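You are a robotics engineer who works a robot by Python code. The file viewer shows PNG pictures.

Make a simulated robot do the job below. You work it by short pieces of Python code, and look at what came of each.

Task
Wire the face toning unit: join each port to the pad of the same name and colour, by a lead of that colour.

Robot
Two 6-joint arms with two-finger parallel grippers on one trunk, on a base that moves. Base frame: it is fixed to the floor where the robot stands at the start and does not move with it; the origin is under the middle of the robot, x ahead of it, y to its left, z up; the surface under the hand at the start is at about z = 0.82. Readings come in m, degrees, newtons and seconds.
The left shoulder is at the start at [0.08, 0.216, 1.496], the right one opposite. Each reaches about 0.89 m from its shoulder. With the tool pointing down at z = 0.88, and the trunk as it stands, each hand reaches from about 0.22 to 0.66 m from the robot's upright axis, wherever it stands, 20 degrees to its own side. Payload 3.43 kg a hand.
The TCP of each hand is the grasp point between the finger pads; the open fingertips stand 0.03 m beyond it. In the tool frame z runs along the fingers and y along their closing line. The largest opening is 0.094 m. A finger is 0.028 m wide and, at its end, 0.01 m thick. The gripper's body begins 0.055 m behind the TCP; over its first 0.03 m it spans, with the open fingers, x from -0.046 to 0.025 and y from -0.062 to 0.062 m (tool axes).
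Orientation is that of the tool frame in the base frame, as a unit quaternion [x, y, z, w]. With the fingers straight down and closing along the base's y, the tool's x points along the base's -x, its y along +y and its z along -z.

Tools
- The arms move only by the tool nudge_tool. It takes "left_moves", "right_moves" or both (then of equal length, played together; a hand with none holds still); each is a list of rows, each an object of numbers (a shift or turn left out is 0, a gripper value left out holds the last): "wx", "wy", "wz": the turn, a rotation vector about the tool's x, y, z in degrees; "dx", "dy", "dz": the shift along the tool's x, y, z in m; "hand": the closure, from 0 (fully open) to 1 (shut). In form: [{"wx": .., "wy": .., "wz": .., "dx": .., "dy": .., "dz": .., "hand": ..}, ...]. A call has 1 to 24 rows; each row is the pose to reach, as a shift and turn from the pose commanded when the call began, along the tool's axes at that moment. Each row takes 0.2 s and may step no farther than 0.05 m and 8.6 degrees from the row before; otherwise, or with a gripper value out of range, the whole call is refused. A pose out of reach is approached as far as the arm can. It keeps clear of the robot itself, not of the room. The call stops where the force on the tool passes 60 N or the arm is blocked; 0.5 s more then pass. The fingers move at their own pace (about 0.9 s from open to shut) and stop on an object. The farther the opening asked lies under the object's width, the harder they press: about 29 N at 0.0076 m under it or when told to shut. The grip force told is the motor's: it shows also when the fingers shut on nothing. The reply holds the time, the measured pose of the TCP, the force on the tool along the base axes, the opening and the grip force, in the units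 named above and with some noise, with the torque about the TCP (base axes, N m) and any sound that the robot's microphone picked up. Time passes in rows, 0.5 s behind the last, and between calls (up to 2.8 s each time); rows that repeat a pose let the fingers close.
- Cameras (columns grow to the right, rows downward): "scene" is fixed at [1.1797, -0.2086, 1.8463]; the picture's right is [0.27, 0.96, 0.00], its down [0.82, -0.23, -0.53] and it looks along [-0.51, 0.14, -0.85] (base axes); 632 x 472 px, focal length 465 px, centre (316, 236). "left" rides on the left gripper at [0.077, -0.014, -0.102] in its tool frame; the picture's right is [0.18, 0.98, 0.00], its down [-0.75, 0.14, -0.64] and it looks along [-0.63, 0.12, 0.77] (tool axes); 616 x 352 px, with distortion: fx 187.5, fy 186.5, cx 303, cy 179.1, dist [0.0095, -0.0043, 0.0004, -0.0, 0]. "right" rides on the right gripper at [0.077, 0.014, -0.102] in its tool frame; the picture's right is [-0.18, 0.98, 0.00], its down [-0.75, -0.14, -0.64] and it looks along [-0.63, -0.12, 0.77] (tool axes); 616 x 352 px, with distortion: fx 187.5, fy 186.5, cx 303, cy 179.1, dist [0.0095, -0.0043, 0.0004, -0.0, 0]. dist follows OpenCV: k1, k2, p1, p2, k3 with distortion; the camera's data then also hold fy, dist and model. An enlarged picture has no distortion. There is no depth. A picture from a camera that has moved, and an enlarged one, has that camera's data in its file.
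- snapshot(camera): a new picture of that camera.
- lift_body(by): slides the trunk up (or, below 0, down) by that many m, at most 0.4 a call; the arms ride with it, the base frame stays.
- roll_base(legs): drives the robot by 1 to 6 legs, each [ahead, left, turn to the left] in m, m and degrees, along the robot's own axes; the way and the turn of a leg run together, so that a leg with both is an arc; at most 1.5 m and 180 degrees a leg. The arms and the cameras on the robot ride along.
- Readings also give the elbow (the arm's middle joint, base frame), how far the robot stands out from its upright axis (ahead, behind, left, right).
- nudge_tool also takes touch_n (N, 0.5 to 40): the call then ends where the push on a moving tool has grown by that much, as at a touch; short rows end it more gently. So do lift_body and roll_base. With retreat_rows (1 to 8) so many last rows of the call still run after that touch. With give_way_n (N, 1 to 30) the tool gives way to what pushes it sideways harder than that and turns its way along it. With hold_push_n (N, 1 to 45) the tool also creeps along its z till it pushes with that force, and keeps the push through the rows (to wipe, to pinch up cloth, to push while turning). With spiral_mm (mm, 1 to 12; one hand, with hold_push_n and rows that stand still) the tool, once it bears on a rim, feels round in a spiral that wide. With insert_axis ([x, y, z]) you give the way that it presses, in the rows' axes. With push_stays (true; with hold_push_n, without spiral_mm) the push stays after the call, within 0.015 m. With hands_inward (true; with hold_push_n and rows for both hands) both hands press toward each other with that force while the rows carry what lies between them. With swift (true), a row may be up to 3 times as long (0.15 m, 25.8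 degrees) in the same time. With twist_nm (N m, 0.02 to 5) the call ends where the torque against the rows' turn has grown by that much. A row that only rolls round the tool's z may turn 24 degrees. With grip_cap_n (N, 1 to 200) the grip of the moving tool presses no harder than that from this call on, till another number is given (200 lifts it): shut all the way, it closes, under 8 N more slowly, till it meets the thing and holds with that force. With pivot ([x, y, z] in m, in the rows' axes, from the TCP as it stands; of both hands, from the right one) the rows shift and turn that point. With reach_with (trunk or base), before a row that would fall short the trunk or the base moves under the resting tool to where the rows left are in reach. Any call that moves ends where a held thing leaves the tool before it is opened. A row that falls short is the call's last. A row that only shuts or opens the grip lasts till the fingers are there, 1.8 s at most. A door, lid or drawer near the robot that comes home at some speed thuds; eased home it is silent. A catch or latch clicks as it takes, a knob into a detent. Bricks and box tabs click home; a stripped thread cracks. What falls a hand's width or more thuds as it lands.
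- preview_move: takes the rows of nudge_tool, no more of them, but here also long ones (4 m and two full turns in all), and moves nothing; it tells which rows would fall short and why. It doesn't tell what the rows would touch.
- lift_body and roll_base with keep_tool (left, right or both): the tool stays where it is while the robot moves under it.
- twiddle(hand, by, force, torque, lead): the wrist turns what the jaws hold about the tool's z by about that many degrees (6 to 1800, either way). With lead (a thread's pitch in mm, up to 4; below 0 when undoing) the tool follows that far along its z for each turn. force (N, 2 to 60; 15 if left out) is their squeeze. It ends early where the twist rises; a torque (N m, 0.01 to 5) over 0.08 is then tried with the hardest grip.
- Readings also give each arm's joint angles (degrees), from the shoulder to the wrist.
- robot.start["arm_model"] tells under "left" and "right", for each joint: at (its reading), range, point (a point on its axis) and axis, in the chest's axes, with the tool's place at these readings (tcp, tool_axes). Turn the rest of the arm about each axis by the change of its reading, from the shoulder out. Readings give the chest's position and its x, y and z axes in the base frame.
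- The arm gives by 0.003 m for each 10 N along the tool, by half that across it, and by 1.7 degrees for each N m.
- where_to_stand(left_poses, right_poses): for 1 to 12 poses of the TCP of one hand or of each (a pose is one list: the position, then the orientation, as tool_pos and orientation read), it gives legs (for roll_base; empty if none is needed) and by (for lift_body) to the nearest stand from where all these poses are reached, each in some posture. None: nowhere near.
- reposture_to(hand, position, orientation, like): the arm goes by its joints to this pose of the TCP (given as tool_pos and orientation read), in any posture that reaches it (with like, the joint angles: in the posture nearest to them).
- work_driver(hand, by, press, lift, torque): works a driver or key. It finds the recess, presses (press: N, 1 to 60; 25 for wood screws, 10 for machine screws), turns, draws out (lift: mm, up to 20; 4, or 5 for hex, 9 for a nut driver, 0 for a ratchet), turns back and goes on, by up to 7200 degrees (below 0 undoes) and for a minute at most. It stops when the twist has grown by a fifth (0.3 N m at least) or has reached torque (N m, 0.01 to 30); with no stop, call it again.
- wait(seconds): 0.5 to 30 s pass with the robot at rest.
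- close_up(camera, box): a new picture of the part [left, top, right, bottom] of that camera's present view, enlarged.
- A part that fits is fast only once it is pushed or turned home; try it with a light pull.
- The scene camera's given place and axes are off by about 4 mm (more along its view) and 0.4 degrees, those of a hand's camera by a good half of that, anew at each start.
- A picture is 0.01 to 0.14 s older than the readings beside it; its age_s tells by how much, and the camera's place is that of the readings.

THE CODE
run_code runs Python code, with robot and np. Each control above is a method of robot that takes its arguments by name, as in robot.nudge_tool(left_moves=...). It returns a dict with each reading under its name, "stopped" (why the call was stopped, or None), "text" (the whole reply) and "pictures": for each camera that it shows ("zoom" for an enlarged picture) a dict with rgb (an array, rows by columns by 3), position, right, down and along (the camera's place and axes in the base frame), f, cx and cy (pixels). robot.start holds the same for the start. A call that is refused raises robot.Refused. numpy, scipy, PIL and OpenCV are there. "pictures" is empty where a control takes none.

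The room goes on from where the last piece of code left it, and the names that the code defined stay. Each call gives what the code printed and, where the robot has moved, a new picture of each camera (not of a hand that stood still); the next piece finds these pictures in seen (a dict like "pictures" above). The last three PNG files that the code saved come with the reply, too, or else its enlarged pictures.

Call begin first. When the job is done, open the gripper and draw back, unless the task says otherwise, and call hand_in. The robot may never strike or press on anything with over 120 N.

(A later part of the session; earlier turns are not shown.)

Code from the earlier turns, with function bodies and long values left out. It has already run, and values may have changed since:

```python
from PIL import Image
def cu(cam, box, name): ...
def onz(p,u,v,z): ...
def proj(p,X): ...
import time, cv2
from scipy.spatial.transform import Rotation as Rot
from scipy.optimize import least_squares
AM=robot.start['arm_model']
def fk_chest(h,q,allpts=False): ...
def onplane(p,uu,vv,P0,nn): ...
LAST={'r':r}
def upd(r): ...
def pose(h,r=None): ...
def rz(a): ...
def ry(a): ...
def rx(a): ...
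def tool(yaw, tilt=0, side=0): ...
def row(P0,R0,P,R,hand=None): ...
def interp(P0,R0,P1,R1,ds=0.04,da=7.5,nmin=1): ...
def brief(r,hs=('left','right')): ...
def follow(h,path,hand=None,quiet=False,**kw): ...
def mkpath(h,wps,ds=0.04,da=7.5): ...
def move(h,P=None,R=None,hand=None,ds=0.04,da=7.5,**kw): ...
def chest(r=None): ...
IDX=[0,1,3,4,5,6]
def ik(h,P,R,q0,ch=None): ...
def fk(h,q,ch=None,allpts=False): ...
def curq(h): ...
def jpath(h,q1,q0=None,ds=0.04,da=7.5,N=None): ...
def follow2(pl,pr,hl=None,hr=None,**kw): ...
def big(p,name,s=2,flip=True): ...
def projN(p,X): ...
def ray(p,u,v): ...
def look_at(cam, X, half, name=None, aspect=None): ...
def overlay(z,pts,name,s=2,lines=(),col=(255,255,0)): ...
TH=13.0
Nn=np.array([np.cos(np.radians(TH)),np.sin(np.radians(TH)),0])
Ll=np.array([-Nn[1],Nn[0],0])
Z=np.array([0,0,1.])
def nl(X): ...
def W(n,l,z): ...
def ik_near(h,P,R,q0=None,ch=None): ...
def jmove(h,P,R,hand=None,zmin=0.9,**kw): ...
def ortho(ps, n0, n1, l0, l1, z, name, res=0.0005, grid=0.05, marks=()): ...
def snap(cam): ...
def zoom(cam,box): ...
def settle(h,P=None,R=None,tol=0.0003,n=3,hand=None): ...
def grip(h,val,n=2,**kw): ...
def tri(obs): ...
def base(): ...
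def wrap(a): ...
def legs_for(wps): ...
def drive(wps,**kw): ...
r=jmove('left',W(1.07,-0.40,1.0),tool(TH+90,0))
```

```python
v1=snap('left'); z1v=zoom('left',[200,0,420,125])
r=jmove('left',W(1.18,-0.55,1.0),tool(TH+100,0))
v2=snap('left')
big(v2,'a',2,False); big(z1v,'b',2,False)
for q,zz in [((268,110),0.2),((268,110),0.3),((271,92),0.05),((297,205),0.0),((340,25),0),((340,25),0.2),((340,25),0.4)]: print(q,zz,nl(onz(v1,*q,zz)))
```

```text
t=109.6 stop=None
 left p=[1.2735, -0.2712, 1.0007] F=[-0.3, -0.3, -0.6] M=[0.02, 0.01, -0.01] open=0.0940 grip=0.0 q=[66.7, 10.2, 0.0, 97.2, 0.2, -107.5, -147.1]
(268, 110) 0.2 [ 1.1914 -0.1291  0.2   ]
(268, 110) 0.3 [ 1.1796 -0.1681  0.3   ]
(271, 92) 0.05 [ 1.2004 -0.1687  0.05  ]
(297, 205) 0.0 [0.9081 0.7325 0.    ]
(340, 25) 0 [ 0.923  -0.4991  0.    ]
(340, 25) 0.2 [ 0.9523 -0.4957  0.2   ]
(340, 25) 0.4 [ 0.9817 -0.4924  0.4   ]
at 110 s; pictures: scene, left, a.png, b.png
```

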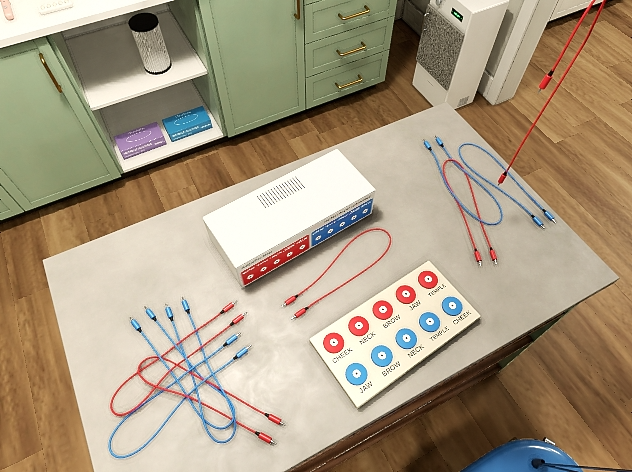

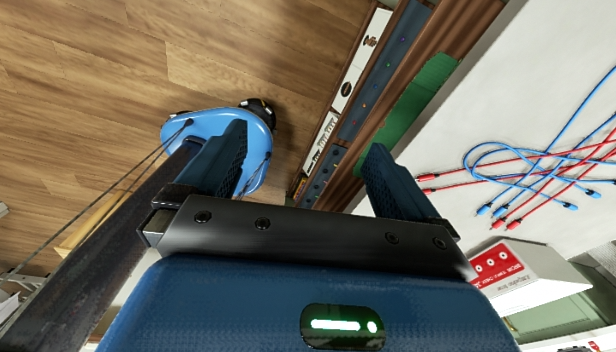

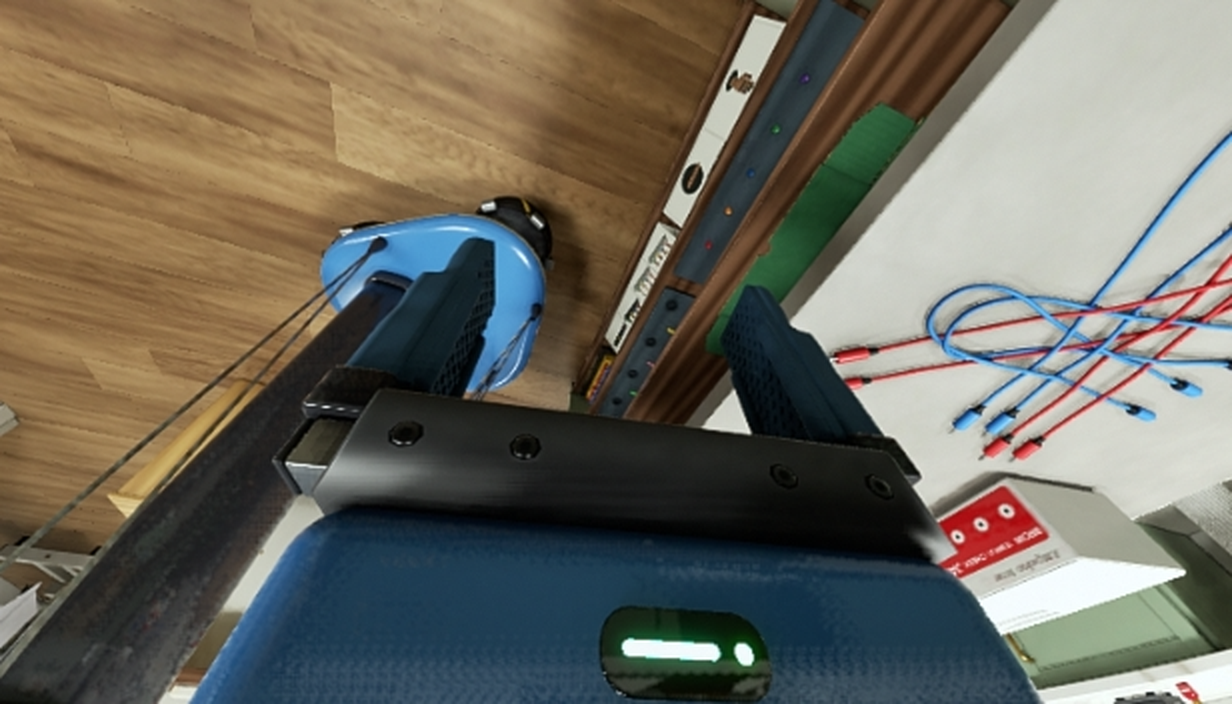

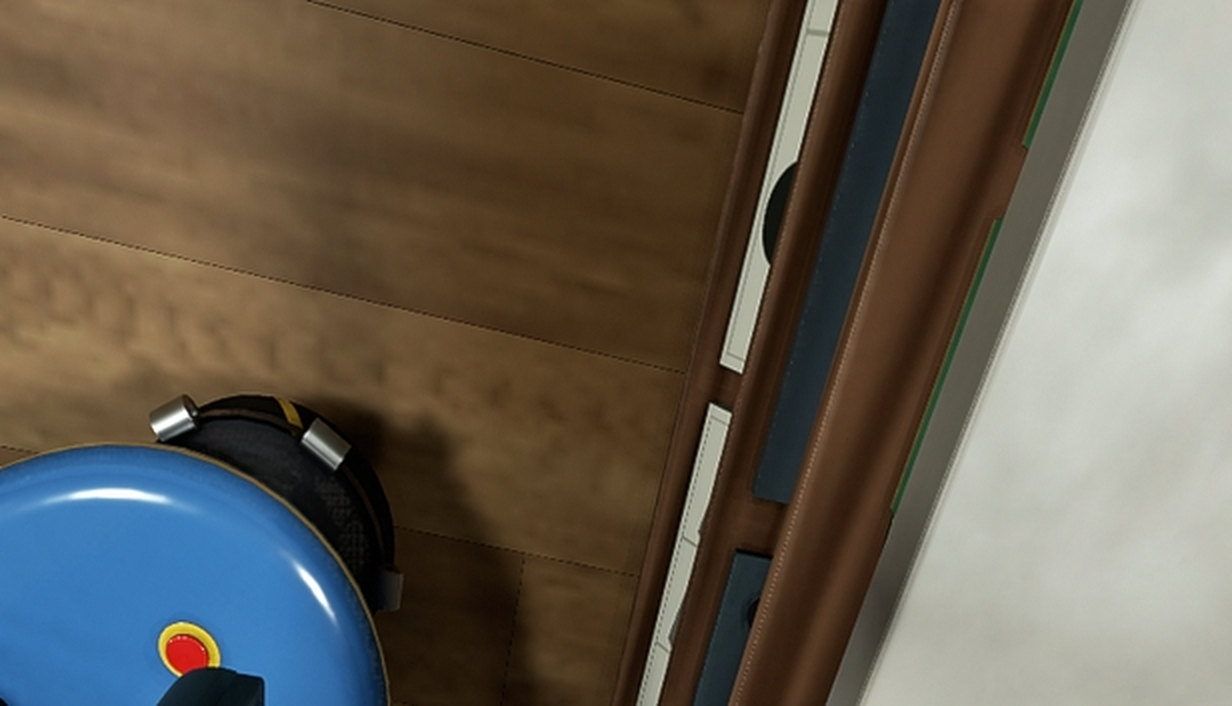

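```python
for zz in (0,0.2,0.4): print(nl(onz(v2,365,30,zz)))
r=jmove('left',W(0.92,-0.2,1.08),tool(TH+180,10))
r=follow('right',jpath('right',[5,82,0,85,0,-113,70],ds=0.015))
r=drive([(1.285,0.03,-180)])
r=upd(robot.lift_body(by=-0.17)); brief(r)
pads0=[np.array(a) for a in [[0.85,-0.0761,0.838],[0.827,-0.0094,0.838],[0.8048,0.057,0.838],[0.7818,0.1234,0.838],[0.7593,0.1901,0.838],[0.9298,-0.0488,0.838],[0.9073,0.0176,0.838],[0.8846,0.084,0.838],[0.8621,0.151,0.838],[0.8386,0.2174,0.838]]]
z=look_at('left',pads0[1],50,'a')
z=look_at('left',[0.611,-0.118,0.853],50,'b')
```

```text
[ 0.9288 -0.6927  0.    ]
[ 0.9791 -0.6802  0.2   ]
[ 1.0294 -0.6677  0.4   ]
t=114.8 stop=None
 left p=[0.9409, 0.0154, 1.0816] F=[-0.5, -1.1, -0.5] M=[0.02, 0.0, 0.0] open=0.0940 grip=0.1 q=[3.8, 9.9, 0.0, 112.4, 0.6, -112.2, -4.0]
t=118.7 stop=None
 right p=[0.6168, 0.4677, 1.6621] F=[0.1, 0.0, 0.3] M=[0.0, 0.01, -0.01] open=0.0022 grip=29.5 q=[5.0, 81.7, 0.0, 85.6, 0.0, -113.1, 69.8]
stop None base [   1.286    0.03  -179.991] [1.2471, 0.3192, -166.6] [1.2467, 0.3189, 1.4945]
t=123.8 stop=None
 left p=[0.8106, -0.0302, 0.9116] F=[-0.1, 0.5, 0.4] M=[-0.01, 0.04, 0.02] open=0.0940 grip=0.0 q=[3.9, 9.9, 0.0, 112.4, 0.6, -112.1, -4.1]
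 right p=[0.4894, 0.4233, 1.4925] F=[0.6, 0.0, -0.2] M=[0.0, -0.03, -0.02] open=0.0022 grip=29.0 q=[5.1, 81.7, 0.0, 85.7, 0.1, -113.1, 69.8]
at 124 s; pictures: scene, right, left, a.png, b.png
```

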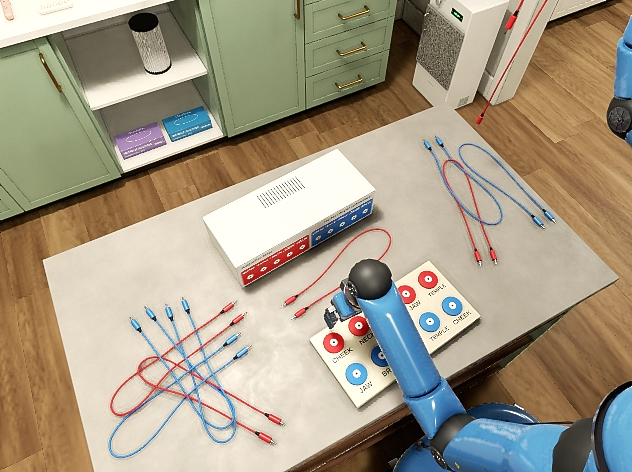

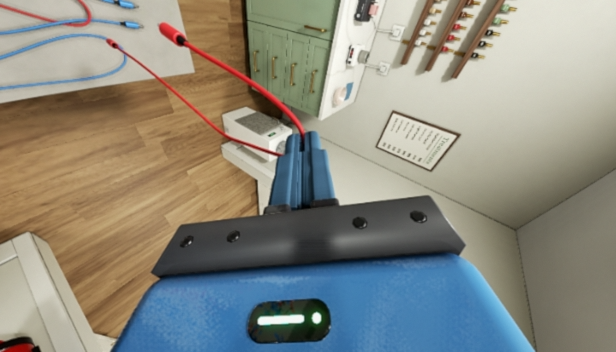

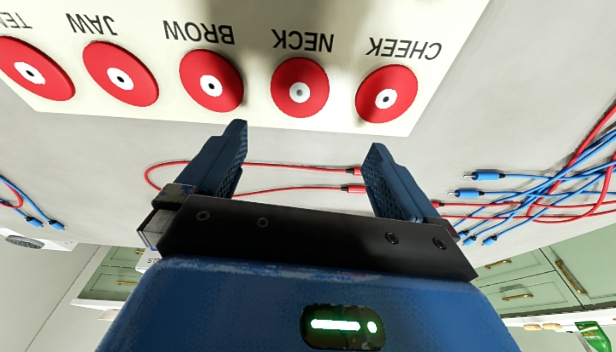

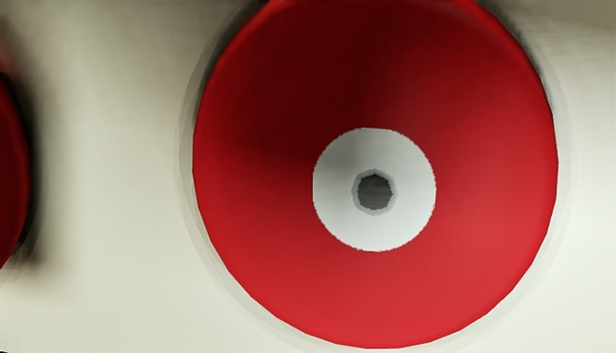

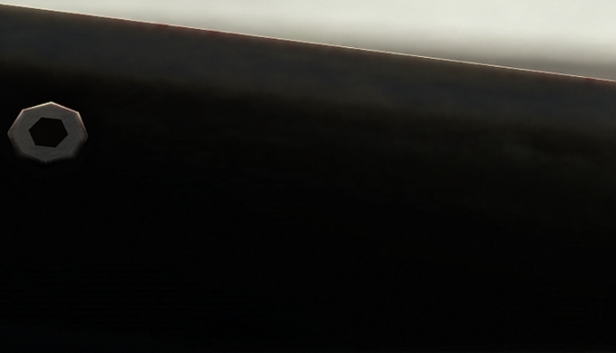

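```python
z=zoom('right',[250,105,353,164]); Image.fromarray(z['rgb']).save('a.png')
r=move('left',W(0.85,-0.25,1.0))
```

```text
t=128.5 stop=stopped in row 2 (right hand): the held thing left the tool; the commanded pose is now the measured one
 left p=[0.8215, -0.0352, 0.9265] F=[0.9, -0.6, 0.8] M=[0.01, -0.01, 0.0] open=0.0940 grip=0.1 q=[4.9, 9.6, 0.0, 115.7, 0.8, -115.2, -5.0]
  !! off target by 0.0983 m 0.0 deg
at 129 s; pictures: scene, left, a.png
```

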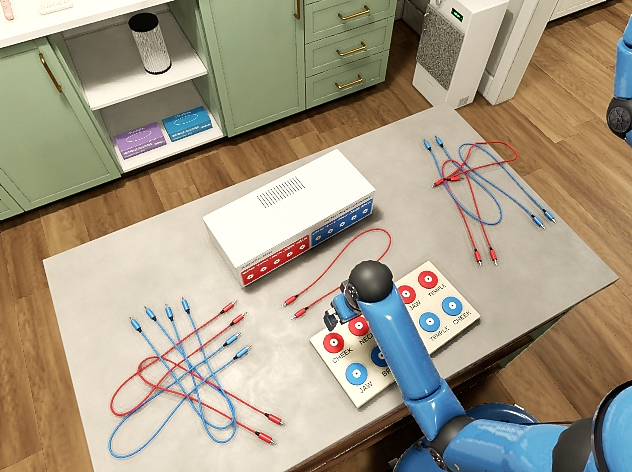

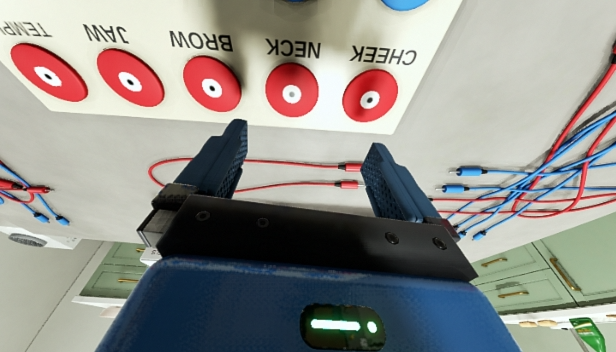

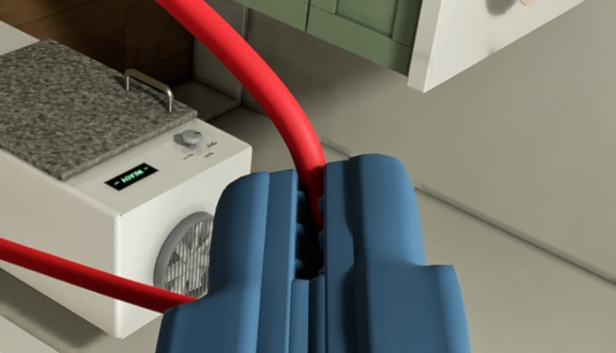

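```python
print(LAST['r']['text'])
r=move('left',W(0.78,-0.22,0.98),tool(TH+180,22))
z=look_at('scene',W(0.55,0.32,0.82),85,'a')
z=look_at('scene',W(0.48,0.30,0.82),50,'b')
```

```text
time_s: 128.5
left_tool_pos: [0.8215, -0.0352, 0.9265]
left_orientation: [0.99, 0.109, -0.088, 0.011]
left_wrist_force: [0.9, -0.6, 0.8]
left_moment: [0.01, -0.01, 0.0]
left_opening: 0.094
left_gripper_force: 0.1
left_joint angles: [4.9, 9.6, 0.0, 115.7, 0.8, -115.2, -5.0]
left_elbow: [1.1224, 0.0605, 0.9767]
left hand out of reach, approached as far as the arm can: row 1 (row 1: joint 5 at its end (1 is at the shoulder); short by 0.019 m and 0.0 degrees)
right_tool_pos: [0.489, 0.4222, 1.4917]
right_orientation: [0.764, -0.457, -0.355, 0.286]
right_wrist_force: [0.7, -0.6, 0.0]
right_moment: [0.03, -0.01, 0.03]
right_opening: 0.0001
right_gripper_force: 22.9
right_joint angles: [5.1, 81.6, 0.0, 85.8, 0.1, -113.1, 69.8]
right_elbow: [0.7598, 0.462, 1.3094]
left joints allow a turn about the tool's z of: [160.0, -170.0]
trunk travel left (down, up): [-0.658, 0.182]
robot x, y, heading: [1.2469, 0.3191, -166.6]
stands out: [0.745, 0.376, 0.361, 0.343]
chest position: [1.2451, 0.3192, 1.3258]
chest axes: [[-0.9743, -0.2251, -0.0005], [0.2251, -0.9743, 0.0001], [-0.0006, 0.0, 1.0]]
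heard: thud, thud
stopped in row 2 (right hand): the held thing left the tool; the commanded pose is now the measured one
t=130.3 stop=None
 left p=[0.8102, -0.0384, 0.9797] F=[0.0, -0.8, -0.1] M=[0.03, 0.01, 0.01] open=0.0940 grip=0.0 q=[5.8, 9.5, 0.0, 124.7, 2.6, -112.4, -4.4]
at 130 s; pictures: scene, left, a.png, b.png
```

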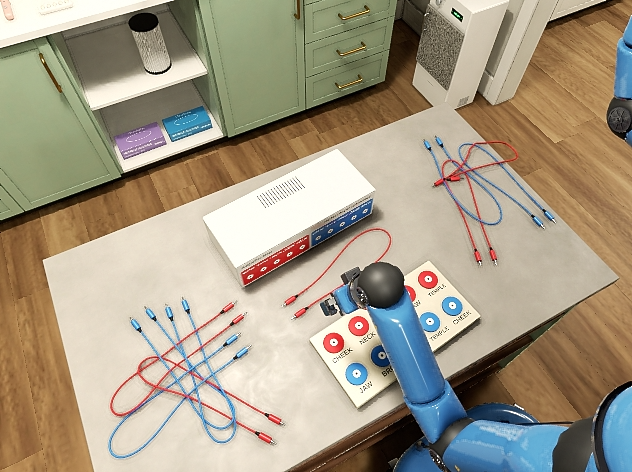

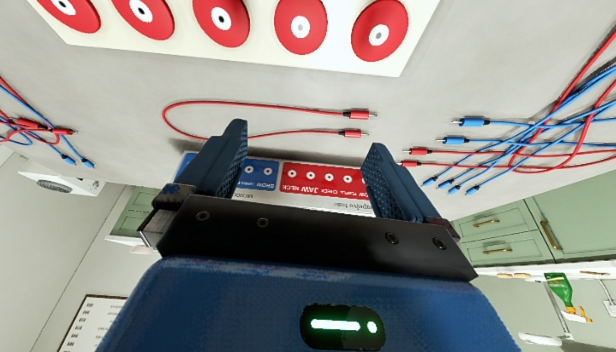

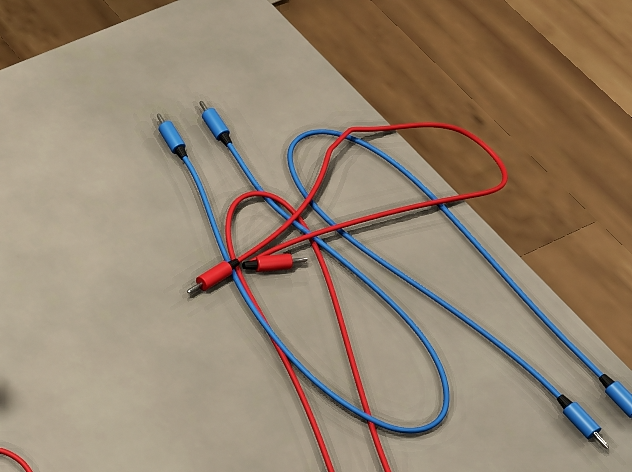

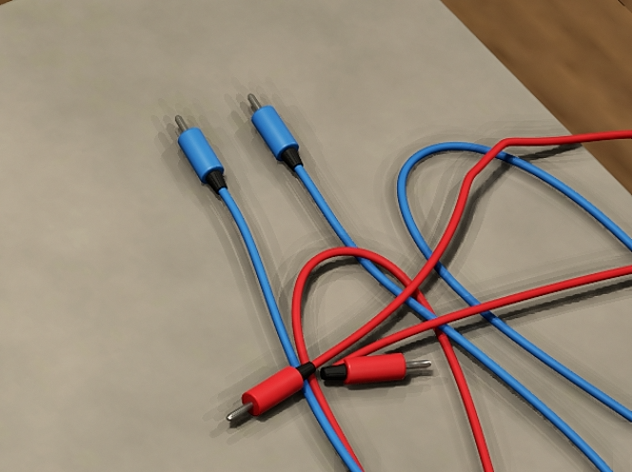

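```python
from scipy import ndimage as ndi
MISHAPS=['red lead slipped from right fingertips at t~127 s, fell ~0.6 m onto the table']
ports0=[np.array(a) for a in [[0.6451,-0.2245,0.853],[0.6337,-0.1889,0.853],[0.6223,-0.1535,0.853],[0.611,-0.1181,0.853],[0.5999,-0.0834,0.853],[0.5853,-0.038,0.853],[0.574,-0.0027,0.853],[0.563,0.0317,0.853],[0.5518,0.0668,0.853],[0.5406,0.1016,0.853]]]
NF=np.array([0.9523,0.3051,0.]); UF=np.array([-0.3051,0.9523,0.]); UC=(ports0[4]+ports0[5])/2
BC=np.mean(pads0,0)
def boxd(X,c,e1,e2,h1,h2,ztop):
    d=X-c; a=np.abs(d@e1)-h1; b=np.abs(d@e2)-h2; zz=X[...,2]-ztop
    q=np.stack([a,b,zz],-1); return np.linalg.norm(np.maximum(q,0),axis=-1)+np.minimum(q.max(-1),0)
def envd(X):
    t=boxd(X,W(0.635,-0.18,0),Nn,Ll,0.365,0.63,0.82)
    u=boxd(X,UC-NF*0.087,NF,UF,0.087,0.2,0.921)
    b=boxd(X,BC+NF*0.006,NF,UF,0.092,0.18,0.838)
    return np.minimum(np.minimum(t,u),b)
GP=np.array([[x,y,z] for x in (-0.025,0.025) for y in (-0.062,0,0.062) for z in (-0.055,-0.11)]+[[-0.046,y,z] for y in (-0.025,0.025) for z in (-0.055,-0.095)]
  +[[x,y,z] for x,z in ((0.09,-0.092),(0.106,-0.113),(0.09,-0.13),(0.07,-0.105)) for y in (-0.04,0.04)])
def clear(h,q,ch=None,detail=False):
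    P,R,pts=fk(h,q,ch,True); s=np.linspace(0,1,9)[:,None]
    o={'upper':envd(pts[1]+(pts[3]-pts[1])*s).min()-0.06,'fore':envd(pts[3]+(pts[5]-pts[3])*s).min()-0.05,
       'wrist':envd(pts[5]+(P-0.12*R[:,2]-pts[5])*s).min()-0.046,'hand':envd(P+GP@R.T).min()}
    return o if detail else min(o.values())
def tipclear(P,R,op=0.094):
    F=np.array([[x,y,0.03] for x in (-0.014,0.014) for y in (-op/2-0.01,op/2+0.01)]); return envd(P+F@R.T).min()
def margin(h,q):
    rg=np.array(AM[h]['range'])[IDX]; x=np.array(q)[IDX]; return float(min((x-rg[:,0]).min(),(rg[:,1]-x).min()))
def ring(p,X,e1,e2,half=0.018,res=0.0001,dbg=None):
    a=np.arange(-half,half,res); A,B=np.meshgrid(a,a); G=X+A[...,None]*e1+B[...,None]*e2
    uv=np.nan_to_num(projN(p,G),nan=-1e4).astype(np.float32)
    im=cv2.remap(np.ascontiguousarray(p['rgb']),uv[...,0],uv[...,1],cv2.INTER_LINEAR,borderMode=cv2.BORDER_CONSTANT,borderValue=(255,0,0)).astype(float)
    sat=1-(im.min(-1)+5)/(im.max(-1)+5); sat=ndi.gaussian_filter(sat,1)
    best=None
    mn=ndi.gaussian_filter(im.min(-1),1)
    m=ndi.binary_fill_holes(ndi.binary_opening((sat<0.35)&(mn>30),iterations=2)); lab,k=ndi.label(m)
    for i in range(1,k+1):
        mm=lab==i; ar=mm.sum()*res*res; rad=np.sqrt(ar/np.pi)
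        if not 0.005<rad<0.0085: continue
        c=np.array([A[mm].mean(),B[mm].mean()]); rr=np.hypot(A-c[0],B-c[1])
        # refine by the half level of the weakest colour channel
        vi=np.median(mn[(rr>0.6*rad)&(rr<0.85*rad)]); vo=np.median(mn[(rr>1.15*rad)&(rr<1.35*rad)])
        m2=((mn>(vi+vo)/2)&(rr<1.25*rad))|(rr<0.8*rad)
        m2=m2 if vi-vo>25 else mm
        rad=np.sqrt(m2.sum()*res*res/np.pi); c=np.array([A[m2].mean(),B[m2].mean()]); rr=np.hypot(A-c[0],B-c[1])
        iou=(m2&(rr<rad)).sum()/(m2|(rr<rad)).sum()
        if iou>0.86 and (best is None or iou>best[2]): best=(X+c[0]*e1+c[1]*e2,rad,iou)
    if dbg is not None: dbg.append(im.astype(np.uint8))
    return best
def visible(h,uv):
    u,v=uv
    if not np.isfinite(u) or u<15 or u>600 or v<12: return False
    return v<108 or (v<185 and (255<u<355 or u<130 or u>470)) or (v<300 and (u<100 or u>520))
def zoom_at(cam,p,X,half):
    H,Wd=p['rgb'].shape[:2]; uv=projN(p,np.array(X,float)); hh=half*H/Wd
    u=min(max(uv[0],half),Wd-half); v=min(max(uv[1],hh),H-hh)
    return zoom(cam,[u-half,v-hh,u+half,v+hh])
FEAT=[x.copy() for x in pads0+ports0]; OBS=[]
def observe(h,which=range(20),dbg=None):
    upd(robot.wait(seconds=0.5)); p=snap(h); P,R=pose(h); out=[]
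    for i in which:
        X=FEAT[i]; nr=Z if i<10 else NF; d=np.array(p['position'])-X; D=np.linalg.norm(d)
        if D>0.42 or d@nr/D<0.45 or not visible(h,projN(p,X)): continue
        z=zoom_at(h,p,X,max(52,187*0.036/(-d@p['along'])))
        b=ring(z,X,UF,NF if i<10 else Z,dbg=dbg)
        if b is None: continue
        uv=projN(z,b[0]); xy=np.array([(uv[0]-z['cx'])/z['f'],(uv[1]-z['cy'])/z['f']])
        out.append(dict(h=h,i=i,xy=xy,o=np.array(z['position']),Rc=np.c_[z['right'],z['down'],z['along']],X=b[0],rad=b[1],iou=b[2],view=LAST['r']['time_s'],P=P,R=R))
    return out
t0=time.time(); dbg=[]; o=observe('left',dbg=dbg); print(time.time()-t0)
for a in o: print(a['i'],(a['X']-FEAT[a['i']])*1000,round(a['rad']*1000,2),round(a['iou'],3))
Image.fromarray(np.hstack([d[::2,::2] for d in dbg[:7]])).save('a.png')
```

```text
10.350945234298706
0 [  3.2395 -10.2447   0.    ] 8.32 0.958
11 [  3.4329 -10.7152   4.1536] 7.99 0.942
12 [  3.2934 -10.2796   4.5398] 8.11 0.964
13 [  3.2359 -10.1002   4.954 ] 8.13 0.974
14 [ 2.9815 -9.306   5.4321] 8.18 0.988
15 [ 2.8615 -8.9316  5.9887] 8.2 0.989
at 131 s; pictures: scene, a.png
```

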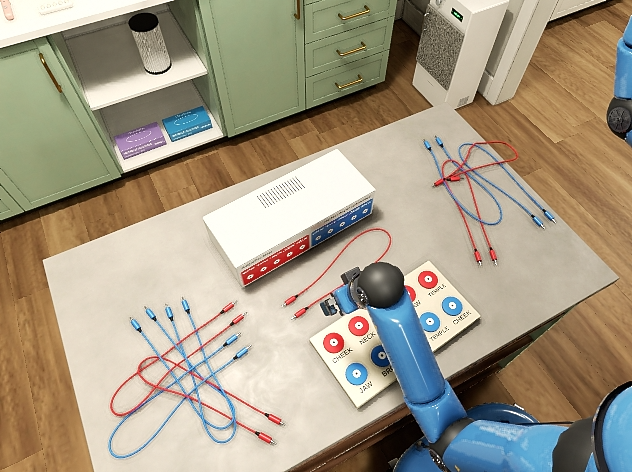

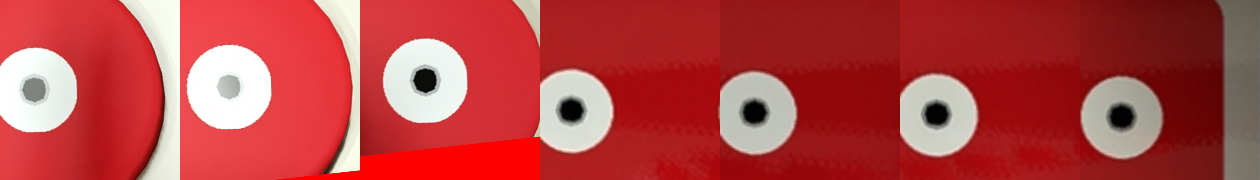

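```python
for i in range(10): FEAT[i]=pads0[i]+np.array([0.0032,-0.0102,0.005])
for i in range(10,20): FEAT[i]=ports0[i-10]+np.array([0.0032,-0.010,0.003+0.0005*(i-10)])
UC=(FEAT[14]+FEAT[15])/2; BC=np.mean(FEAT[:10],0)
import inspect
_ring=ring
def ring(p,X,e1,e2,half=0.018,res=0.0001,dbg=None):
    a=np.arange(-half,half,res); A,B=np.meshgrid(a,a); G=X+A[...,None]*e1+B[...,None]*e2
    uv=np.nan_to_num(projN(p,G),nan=-1e4).astype(np.float32)
    im=cv2.remap(np.ascontiguousarray(p['rgb']),uv[...,0],uv[...,1],cv2.INTER_LINEAR,borderMode=cv2.BORDER_CONSTANT,borderValue=(255,0,0)).astype(float)
    sat=ndi.gaussian_filter(1-(im.min(-1)+5)/(im.max(-1)+5),1); best=None; mn=ndi.gaussian_filter(im.min(-1),1)
    m=ndi.binary_fill_holes(ndi.binary_opening((sat<0.35)&(mn>25),iterations=2)); lab,k=ndi.label(m)
    for i in range(1,k+1):
        mm=lab==i; rad=np.sqrt(mm.sum()*res*res/np.pi)
        if not 0.0065<rad<0.0098: continue
        c=np.array([A[mm].mean(),B[mm].mean()]); rr=np.hypot(A-c[0],B-c[1])
        # edge points along rays, then a robust circle fit
        ang=np.linspace(0,2*np.pi,90,endpoint=False); rs=np.linspace(0.6*rad,1.35*rad,76)
        px=(c[0]+np.cos(ang)[:,None]*rs+half)/res; py=(c[1]+np.sin(ang)[:,None]*rs+half)/res
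        pr=ndi.map_coordinates(mn,[py,px],order=1,mode='nearest'); vi=np.median(pr[:,5:20],1); vo=np.median(pr[:,-15:],1)
        E=[]
        for j in range(90):
            t=(vi[j]+vo[j])/2; w=np.where(pr[j,15:]<t)[0]
            if vi[j]-vo[j]>15 and len(w) and w[0]>0:
                kk=w[0]+15; f=(pr[j,kk-1]-t)/(pr[j,kk-1]-pr[j,kk]); r_=rs[kk-1]+f*(rs[1]-rs[0]); E.append(c+r_*np.array([np.cos(ang[j]),np.sin(ang[j])]))
        if len(E)<70: continue
        E=np.array(E)*1000; s=least_squares(lambda x:np.hypot(E[:,0]-x[0],E[:,1]-x[1])-x[2],[c[0]*1000,c[1]*1000,rad*1000],loss='cauchy',f_scale=0.1)
        q=np.mean(np.abs(s.fun)<0.3)
        if q>0.8 and (best is None or q>best[2]): best=(X+s.x[0]/1000*e1+s.x[1]/1000*e2,s.x[2]/1000,q)
    if dbg is not None: dbg.append(im.astype(np.uint8))
    return best
def pathok(h,q1,q0=None,ch=None,op=0.094):
    q0=curq(h) if q0 is None else q0; m=1
    for s in np.linspace(0,1,13)[1:]:
        q=q0+(q1-q0)*s; m=min(m,clear(h,q,ch),tipclear(*fk(h,q,ch),op))
    return m
rng=np.random.default_rng(1)
def viewposes(h,specs):
    out=[]; q0=curq(h)
    for n,l,z,yaw,tilt,side in specs:
        R=tool(TH+180+yaw,tilt,side); P=W(n,l,z); q=ik_near(h,P,R,q0)
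        if q is None: print('no ik',(n,l,z,yaw,tilt,side)); continue
        c=pathok(h,q,q0); print((n,l,z,yaw,tilt,side),np.round(q),round(c,3),round(margin(h,q)))
        if c>0.02: out.append((P,R,q)); q0=q
    return out
specs=[(0.66,-0.28,0.92,0,10,0),(0.65,-0.10,0.92,0,10,0),(0.66,-0.20,0.96,45,0,0),(0.66,-0.2,0.96,-45,0,0),(0.75,-0.12,0.93,0,20,0),(0.82,-0.15,0.93,0,20,0),
 (0.80,-0.20,0.92,80,0,15),(0.80,-0.12,0.92,150,-20,0),(0.80,-0.2,0.93,70,30,0),(0.80,-0.10,0.92,-80,0,-15),(0.80,-0.15,0.92,-150,-20,0),(0.79,-0.12,0.93,-70,30,0)]
VP=viewposes('left',specs)
```

```text
(0.66, -0.28, 0.92, 0, 10, 0) [  11.   30.    0.   83.    2. -103.  -10.] 0.065 12
(0.65, -0.1, 0.92, 0, 10, 0) [  -9.   31.    0.   81.   -2. -103.    9.] 0.06 12
no ik (0.66, -0.2, 0.96, 45, 0, 0)
no ik (0.66, -0.2, 0.96, -45, 0, 0)
(0.75, -0.12, 0.93, 0, 20, 0) [ -10.   11.    0.  113.   -3. -104.    8.] 0.056 11
(0.82, -0.15, 0.93, 0, 20, 0) [  -6.    0.    0.  126.   -2. -106.    5.] 0.058 9
no ik (0.8, -0.2, 0.92, 80, 0, 15)
(0.8, -0.12, 0.92, 150, -20, 0) [  -5.    4.    0.  120.    9. -105.  159.] 0.037 10
(0.8, -0.2, 0.93, 70, 30, 0) [ -12.    8.    0.  113.  -33. -113.   67.] 0.03 2
no ik (0.8, -0.1, 0.92, -80, 0, -15)
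(0.8, -0.15, 0.92, -150, -20, 0) [ -11.    5.    0.  119.  -14. -108. -145.] 0.033 7
(0.79, -0.12, 0.93, -70, 30, 0) [   5.    9.    0.  113.   31. -110.  -61.] 0.03 5
at 131 s; pictures: none, as the robot has not moved
```

```python
grip('right',0.0)
def visit(h,VP,which=range(20)):
    for P,R,q in VP:
        p=jpath(h,q); r=follow(h,p,quiet=True)
        if r['stopped']: break
        o=observe(h,which); OBS.extend(o)
        print(np.round(nl(P),2),[(a['i'],round(a['rad']*1000,2)) for a in o])
t0=time.time(); visit('left',VP); print(time.time()-t0)
```

```text
[ 0.66 -0.28  0.92] [(11, np.float64(8.41)), (12, np.float64(8.35)), (13, np.float64(8.27)), (18, np.float64(8.0)), (19, np.float64(7.93))]
[ 0.65 -0.1   0.92] [(17, np.float64(8.12)), (18, np.float64(8.06))]
[ 0.75 -0.12  0.93] [(0, np.float64(8.4)), (1, np.float64(8.39)), (2, np.float64(8.36)), (3, np.float64(8.34)), (4, np.float64(8.36))]
[ 0.82 -0.15  0.93] [(2, np.float64(8.34)), (3, np.float64(8.31)), (4, np.float64(8.3)), (5, np.float64(8.36)), (6, np.float64(8.32))]
[ 0.8  -0.12  0.92] [(2, np.float64(8.44)), (3, np.float64(8.46))]
[ 0.8  -0.2   0.93] [(0, np.float64(8.41)), (1, np.float64(8.41)), (6, np.float64(8.4)), (14, np.float64(8.32)), (15, np.float64(8.27))]
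[ 0.8  -0.15  0.92] [(0, np.float64(8.39)), (2, np.float64(8.42)), (19, np.float64(7.7))]
[ 0.79 -0.12  0.93] [(2, np.float64(8.35)), (3, np.float64(8.36)), (4, np.float64(8.35)), (8, np.float64(8.31)), (14, np.float64(7.97)), (15, np.float64(7.95)), (16, np.float64(7.92))]
79.15136003494263
at 160 s; pictures: scene, right, left, 176_zoom.png, 177_zoom.png, 178_zoom.png
```

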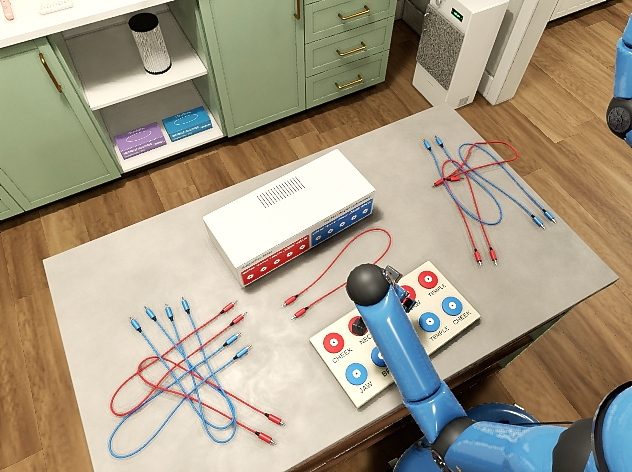

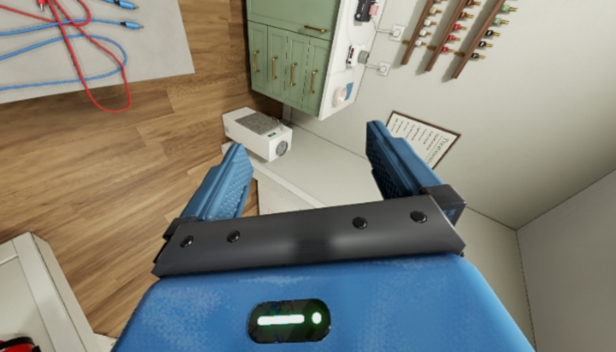

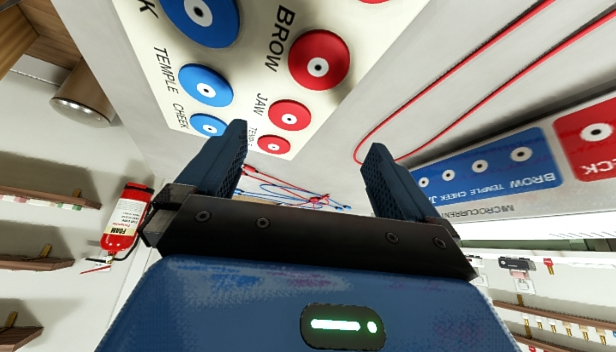

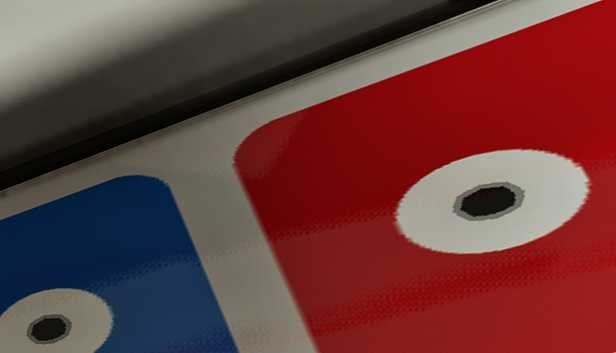

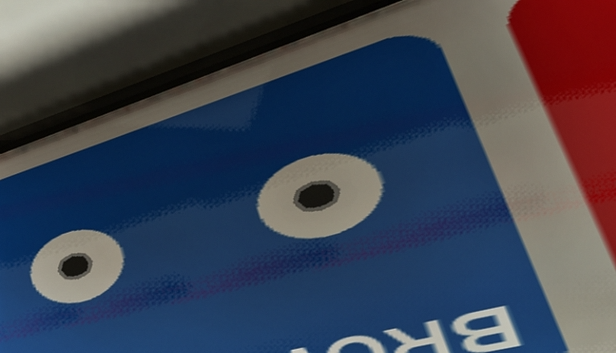

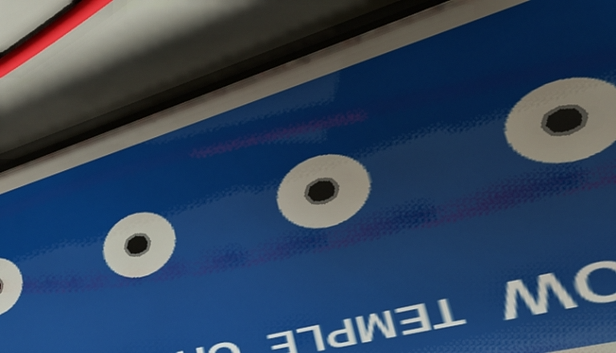

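```python
def layout(x):
    c=x[0:3]; a=x[3]; e1=np.array([np.cos(a),np.sin(a),0]); e2=np.array([-e1[1],e1[0],0])
    F=[c+e2*x[4]*(k-2)+e1*x[5]*(rw-0.5) for rw in (0,1) for k in range(5)]
    c=x[6:9]; a=x[9]; e2=np.array([-np.sin(a),np.cos(a),0])
    F+=[c+e2*(x[10]*(k-4.5)+x[11]*(0.5 if k>4 else -0.5)) for k in range(10)]
    return np.array(F)
X0=np.r_[np.mean(FEAT[:10],0),np.radians(18.6),0.07,0.084,UC,np.radians(17.8),0.037,0.01]
CAL={'left':np.zeros(6),'right':np.zeros(6)}
def bundle(OBS,sv=0.15,sa=0.05,verbose=True):
    views=sorted({(o['h'],o['view']) for o in OBS}); vi={v:k for k,v in enumerate(views)}
    def res(x,raw=False):
        F=layout(x[:12]); out=[]
        for o in OBS:
            c=x[12:18] if o['h']=='left' else x[18:24]; k=vi[(o['h'],o['view'])]; v=x[24+6*k:30+6*k]
            Rc=o['Rc']@Rot.from_rotvec(c[3:]).as_matrix(); oo=o['o']+o['Rc']@c[:3]
            Rv=Rot.from_rotvec(v[3:]).as_matrix(); oo=o['P']+Rv@(oo-o['P'])+v[:3]; Rc=Rv@Rc
            d=Rc.T@(F[o['i']]-oo); out.append((d[:2]/d[2]-o['xy'])*d[2]*1000)
        out=np.array(out)
        if raw: return out
        V=x[24:].reshape(-1,6)
        return np.r_[out.ravel()/0.1,x[12:15]/0.003,x[15:18]/0.005,x[18:21]/0.003,x[21:24]/0.005,(V[:,:3]*1000/sv).ravel(),(np.degrees(V[:,3:])/sa).ravel()]
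    s=least_squares(res,np.r_[X0,np.zeros(12+6*len(views))],x_scale=1e-3,loss='soft_l1',f_scale=2.5)
    x=s.x; sd=np.sqrt(np.diag(np.linalg.inv(s.jac.T@s.jac))); rr=res(x,True)
    if verbose:
        print('layout',x[:12],'\n sd mm',sd[:12]*1000); print('yaws',np.degrees(x[[3,9]]))
        for nm,a in (('L',12),('R',18)): print(nm,x[a:a+3]*1000,np.degrees(x[a+3:a+6]),'sd',sd[a:a+3]*1000,np.degrees(sd[a+3:a+6]))
        print('rms',rr.std(),'max',np.abs(rr).max()); V=x[24:].reshape(-1,6); print('view corr mm',np.abs(V[:,:3]).max()*1000,'deg',np.degrees(np.abs(V[:,3:]).max()))
    return x
xb=bundle(OBS)
FEAT=list(layout(xb)); print(np.array([nl(f) for f in FEAT]))
```

```text
layout [ 0.8451  0.0661  0.8479  0.3377  0.0696  0.0835  0.5938 -0.0654  0.8604  0.3325  0.037   0.0108] 
 sd mm [0.1272 0.1146 0.401  0.985  0.1206 0.1424 0.3061 0.2187 0.3582 1.3365 0.0577 0.0863]
yaws [19.3503 19.051 ]
L [-4.3694  0.7323  2.5596] [-0.0434 -0.2204 -0.0693] sd [0.1364 0.3365 0.2302] [0.0546 0.0482 0.0404]
R [-0.  0.  0.] [-0.  0. -0.] sd [3. 3. 3.] [0.2865 0.2865 0.2865]
rms 0.05188788534641749 max 0.15045475490449772
view corr mm 0.6460712430102292 deg 0.08124463571888445
[[ 0.8121 -0.2687  0.8479]
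 [ 0.8044 -0.1995  0.8479]
 [ 0.7968 -0.1304  0.8479]
 [ 0.7891 -0.0612  0.8479]
 [ 0.7814  0.008   0.8479]
 [ 0.8952 -0.2595  0.8479]
 [ 0.8875 -0.1903  0.8479]
 [ 0.8798 -0.1211  0.8479]
 [ 0.8721 -0.0519  0.8479]
 [ 0.8644  0.0172  0.8479]
 [ 0.582  -0.3682  0.8604]
 [ 0.5781 -0.3314  0.8604]
 [ 0.5742 -0.2946  0.8604]
 [ 0.5703 -0.2579  0.8604]
 [ 0.5664 -0.2211  0.8604]
 [ 0.5613 -0.1736  0.8604]
 [ 0.5574 -0.1368  0.8604]
 [ 0.5536 -0.1001  0.8604]
 [ 0.5497 -0.0633  0.8604]
 [ 0.5458 -0.0265  0.8604]]
at 160 s; pictures: none, as the robot has not moved
```

```python
def setlayout(x):
    global FEAT,NF,UF,UC,BC,CAL,NB,UB
    FEAT=list(layout(x)); NF=np.array([np.cos(x[9]),np.sin(x[9]),0]); UF=np.array([-NF[1],NF[0],0]); UC=x[6:9].copy(); BC=x[:3].copy()
    CAL={'left':x[12:18].copy(),'right':x[18:24].copy()}
setlayout(xb)
def envd(X):
    t=boxd(X,W(0.635,-0.18,0),Nn,Ll,0.365,0.63,0.82)
    u=boxd(X,UC-NF*0.087,NF,UF,0.087,0.2,0.925)
    b=boxd(X,BC+NF*0.006,NF,UF,0.092,0.18,0.848)
    return np.minimum(np.minimum(t,u),b)
def fix(p,h):
    c=CAL[h]; Rc=np.c_[p['right'],p['down'],p['along']]; q=dict(p); q['position']=np.array(p['position'])+Rc@c[:3]
    Rc=Rc@Rot.from_rotvec(c[3:]).as_matrix(); q['right'],q['down'],q['along']=Rc.T; return q
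def fsnap(h): return fix(snap(h),h)
def fzoom(h,X,half=52,p=None): return fix(zoom_at(h,p or fsnap(h),X,half),h)
def safe_j(h,P,R,hand=None,cmin=0.02,op=0.094,**kw):
    q=ik_near(h,P,R); assert q is not None,'no ik'
    c=pathok(h,q,op=op); assert c>cmin,('clearance',c)
    p=jpath(h,q); p[-1]=(np.array(P,float),R)
    return follow(h,p,hand,**kw)
r=upd(robot.lift_body(by=0.08))
r=safe_j('left',W(0.72,-0.55,1.0),tool(TH+180+20,15))
specs=[(0.80,0.0,1.0,0,20,0),(0.68,-0.04,0.92,0,10,0),(0.68,-0.12,0.92,0,15,0),(0.74,-0.08,0.93,0,0,0),(0.83,-0.10,0.93,0,10,0),(0.80,-0.16,0.93,20,25,0),
 (0.82,-0.12,0.92,80,0,0),(0.85,-0.08,0.92,170,-10,0),(0.80,-0.16,0.93,70,30,0),(0.82,-0.08,0.92,-80,0,0),(0.85,-0.10,0.92,-130,-10,0),(0.80,-0.06,0.93,-70,30,0)]
VP=viewposes('right',specs)
```

```text
t=165.4 stop=None
 left p=[0.8248, -0.3734, 1.0002] F=[-0.4, 1.0, -0.1] M=[-0.02, -0.01, 0.01] open=0.0940 grip=0.0 q=[38.4, 35.9, 0.0, 72.4, 4.6, -93.7, -17.5]
(0.8, 0.0, 1.0, 0, 20, 0) [ -36.   14.    0.  106.  -12. -104.   32.] 0.119 11
(0.68, -0.04, 0.92, 0, 10, 0) [-30.  37.   0.  56.  -5. -85.  30.] 0.061 30
(0.68, -0.12, 0.92, 0, 15, 0) [-38.  45.   0.  41. -10. -74.  39.] 0.063 39
(0.74, -0.08, 0.93, 0, 0, 0) [-35.  37.   0.  58.  -0. -96.  35.] 0.047 19
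(0.83, -0.1, 0.93, 0, 10, 0) [-46.  22.   0.  83.  -7. -98.  44.] 0.047 17
(0.8, -0.16, 0.93, 20, 25, 0) [-49.  23.   0.  78. -12. -80.  29.] 0.046 35
(0.82, -0.12, 0.92, 80, 0, 0) [-44.  30.   0.  69.  -0. -99. -36.] 0.033 16
(0.85, -0.08, 0.92, 170, -10, 0) [ -46.   18.    0.   88.   -8. -100. -126.] 0.035 15
(0.8, -0.16, 0.93, 70, 30, 0) [-40.  21.   0.  80.  15. -75. -31.] 0.025 40
(0.82, -0.08, 0.92, -80, 0, 0) [ -40.   25.    0.   77.   -0. -102.  120.] 0.025 13
no ik (0.85, -0.1, 0.92, -130, -10, 0)
(0.8, -0.06, 0.93, -70, 30, 0) [ -47.   33.    0.   61.  -28. -107.  112.] 0.036 8
at 165 s; pictures: scene, right, left
```

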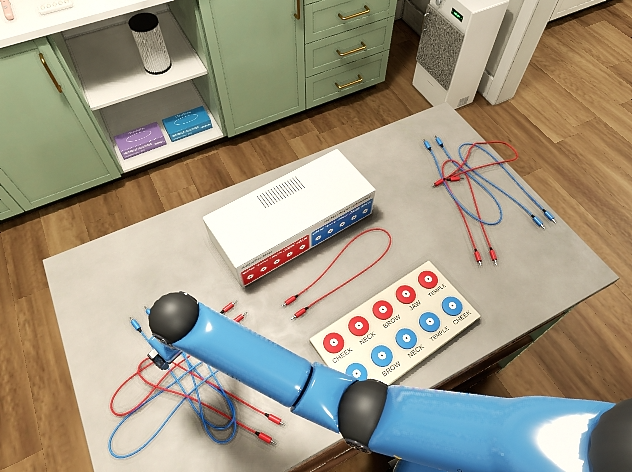

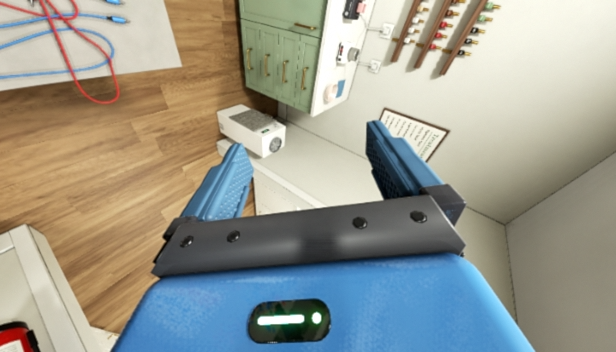

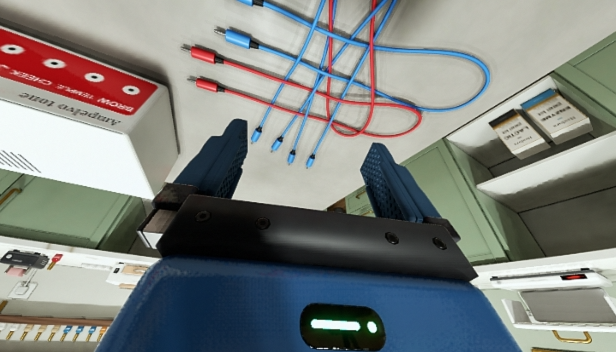

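```python
visit('right',VP)
xb=bundle(OBS); setlayout(xb)
xr=bundle([o for o in OBS if o['h']=='right'])
Image.new('RGB',(8,8)).save('a.png')
```

```text
[ 0.8 -0.   1. ] [(2, np.float64(8.18)), (3, np.float64(8.17)), (4, np.float64(8.18)), (18, np.float64(8.17)), (19, np.float64(8.19))]
[ 0.68 -0.04  0.92] [(11, np.float64(7.97)), (12, np.float64(7.98)), (13, np.float64(8.0))]
[ 0.68 -0.12  0.92] [(10, np.float64(7.98)), (11, np.float64(8.01))]
[ 0.74 -0.08  0.93] [(2, np.float64(8.14)), (3, np.float64(8.12)), (4, np.float64(8.11)), (10, np.float64(7.99))]
[ 0.83 -0.1   0.93] [(0, np.float64(8.26)), (2, np.float64(8.23)), (3, np.float64(8.22)), (6, np.float64(8.22)), (7, np.float64(8.2)), (8, np.float64(8.2)), (9, np.float64(8.19))]
  !! off target by 0.0044 m 0.3 deg
[ 0.8  -0.16  0.93] [(0, np.float64(8.24)), (1, np.float64(8.2)), (2, np.float64(8.18)), (3, np.float64(8.16)), (4, np.float64(8.14))]
[ 0.82 -0.12  0.92] [(2, np.float64(8.15)), (3, np.float64(8.13)), (7, np.float64(8.15)), (8, np.float64(8.11)), (17, np.float64(8.16)), (18, np.float64(8.17))]
[ 0.85 -0.08  0.92] [(2, np.float64(8.18)), (3, np.float64(8.17)), (4, np.float64(8.17)), (7, np.float64(8.18)), (8, np.float64(8.18))]
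[ 0.8  -0.16  0.93] [(0, np.float64(8.31)), (1, np.float64(8.29)), (2, np.float64(8.22)), (5, np.float64(8.35)), (6, np.float64(8.28)), (16, np.float64(8.17)), (17, np.float64(8.16)), (18, np.float64(8.17))]
[ 0.82 -0.08  0.92] [(2, np.float64(8.14)), (3, np.float64(8.15)), (7, np.float64(8.13)), (8, np.float64(8.16)), (18, np.float64(8.09)), (19, np.float64(8.11))]
[ 0.8  -0.06  0.93] [(3, np.float64(8.24)), (4, np.float64(8.28)), (8, np.float64(8.23)), (17, np.float64(8.04)), (18, np.float64(8.08)), (19, np.float64(8.09))]
layout [ 0.8445  0.0663  0.8481  0.3408  0.0698  0.0838  0.5934 -0.0662  0.8609  0.3331  0.0369  0.0109] 
 sd mm [0.0842 0.0727 0.2769 0.6975 0.0628 0.0811 0.2341 0.1851 0.2825 0.9432 0.0388 0.0698]
yaws [19.5275 19.0856]
L [-4.4819  1.1368  2.3576] [-0.0817 -0.1021 -0.1613] sd [0.1322 0.2854 0.1825] [0.052  0.0401 0.0336]
R [-1.5765 -0.5168  0.282 ] [ 0.0357  0.1888 -0.4016] sd [0.1098 0.2611 0.2008] [0.0399 0.0369 0.0304]
rms 0.0599754600799302 max 0.2875313304283521
view corr mm 3.257037140399422 deg 0.1203675149817957
layout [ 0.8439  0.0659  0.8499  0.3406  0.0701  0.0842  0.5915 -0.0672  0.8627  0.3328  0.0371  0.0106] 
 sd mm [0.0971 0.0903 0.3852 1.0686 0.0946 0.1211 0.4184 0.4006 0.4093 1.391  0.0683 0.3045]
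yaws [19.5121 19.0661]
L [ 0. -0. -0.] [ 0. -0. -0.] sd [3. 3. 3.] [0.2865 0.2865 0.2865]
R [-1.4412  1.5521 -0.9301] [ 0.0121  0.1857 -0.3844] sd [0.1284 0.2941 0.231 ] [0.0427 0.0529 0.0396]
rms 0.06451544643221195 max 0.2671356097473171
view corr mm 1.270468022150274 deg 0.10907461380638156
at 197 s; pictures: scene, right, a.png
```

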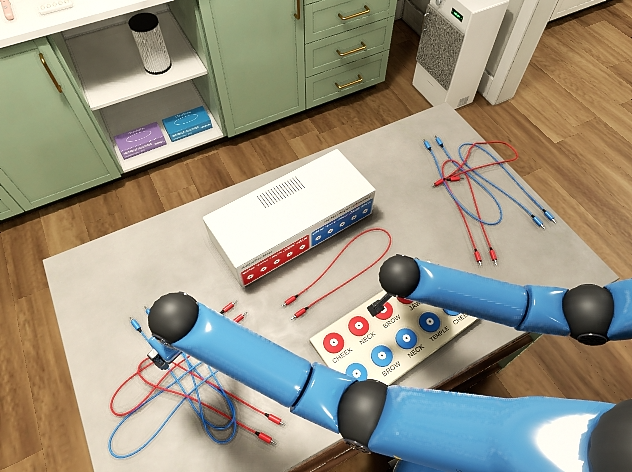

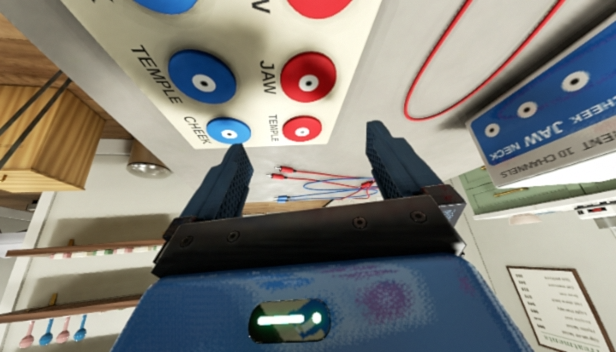

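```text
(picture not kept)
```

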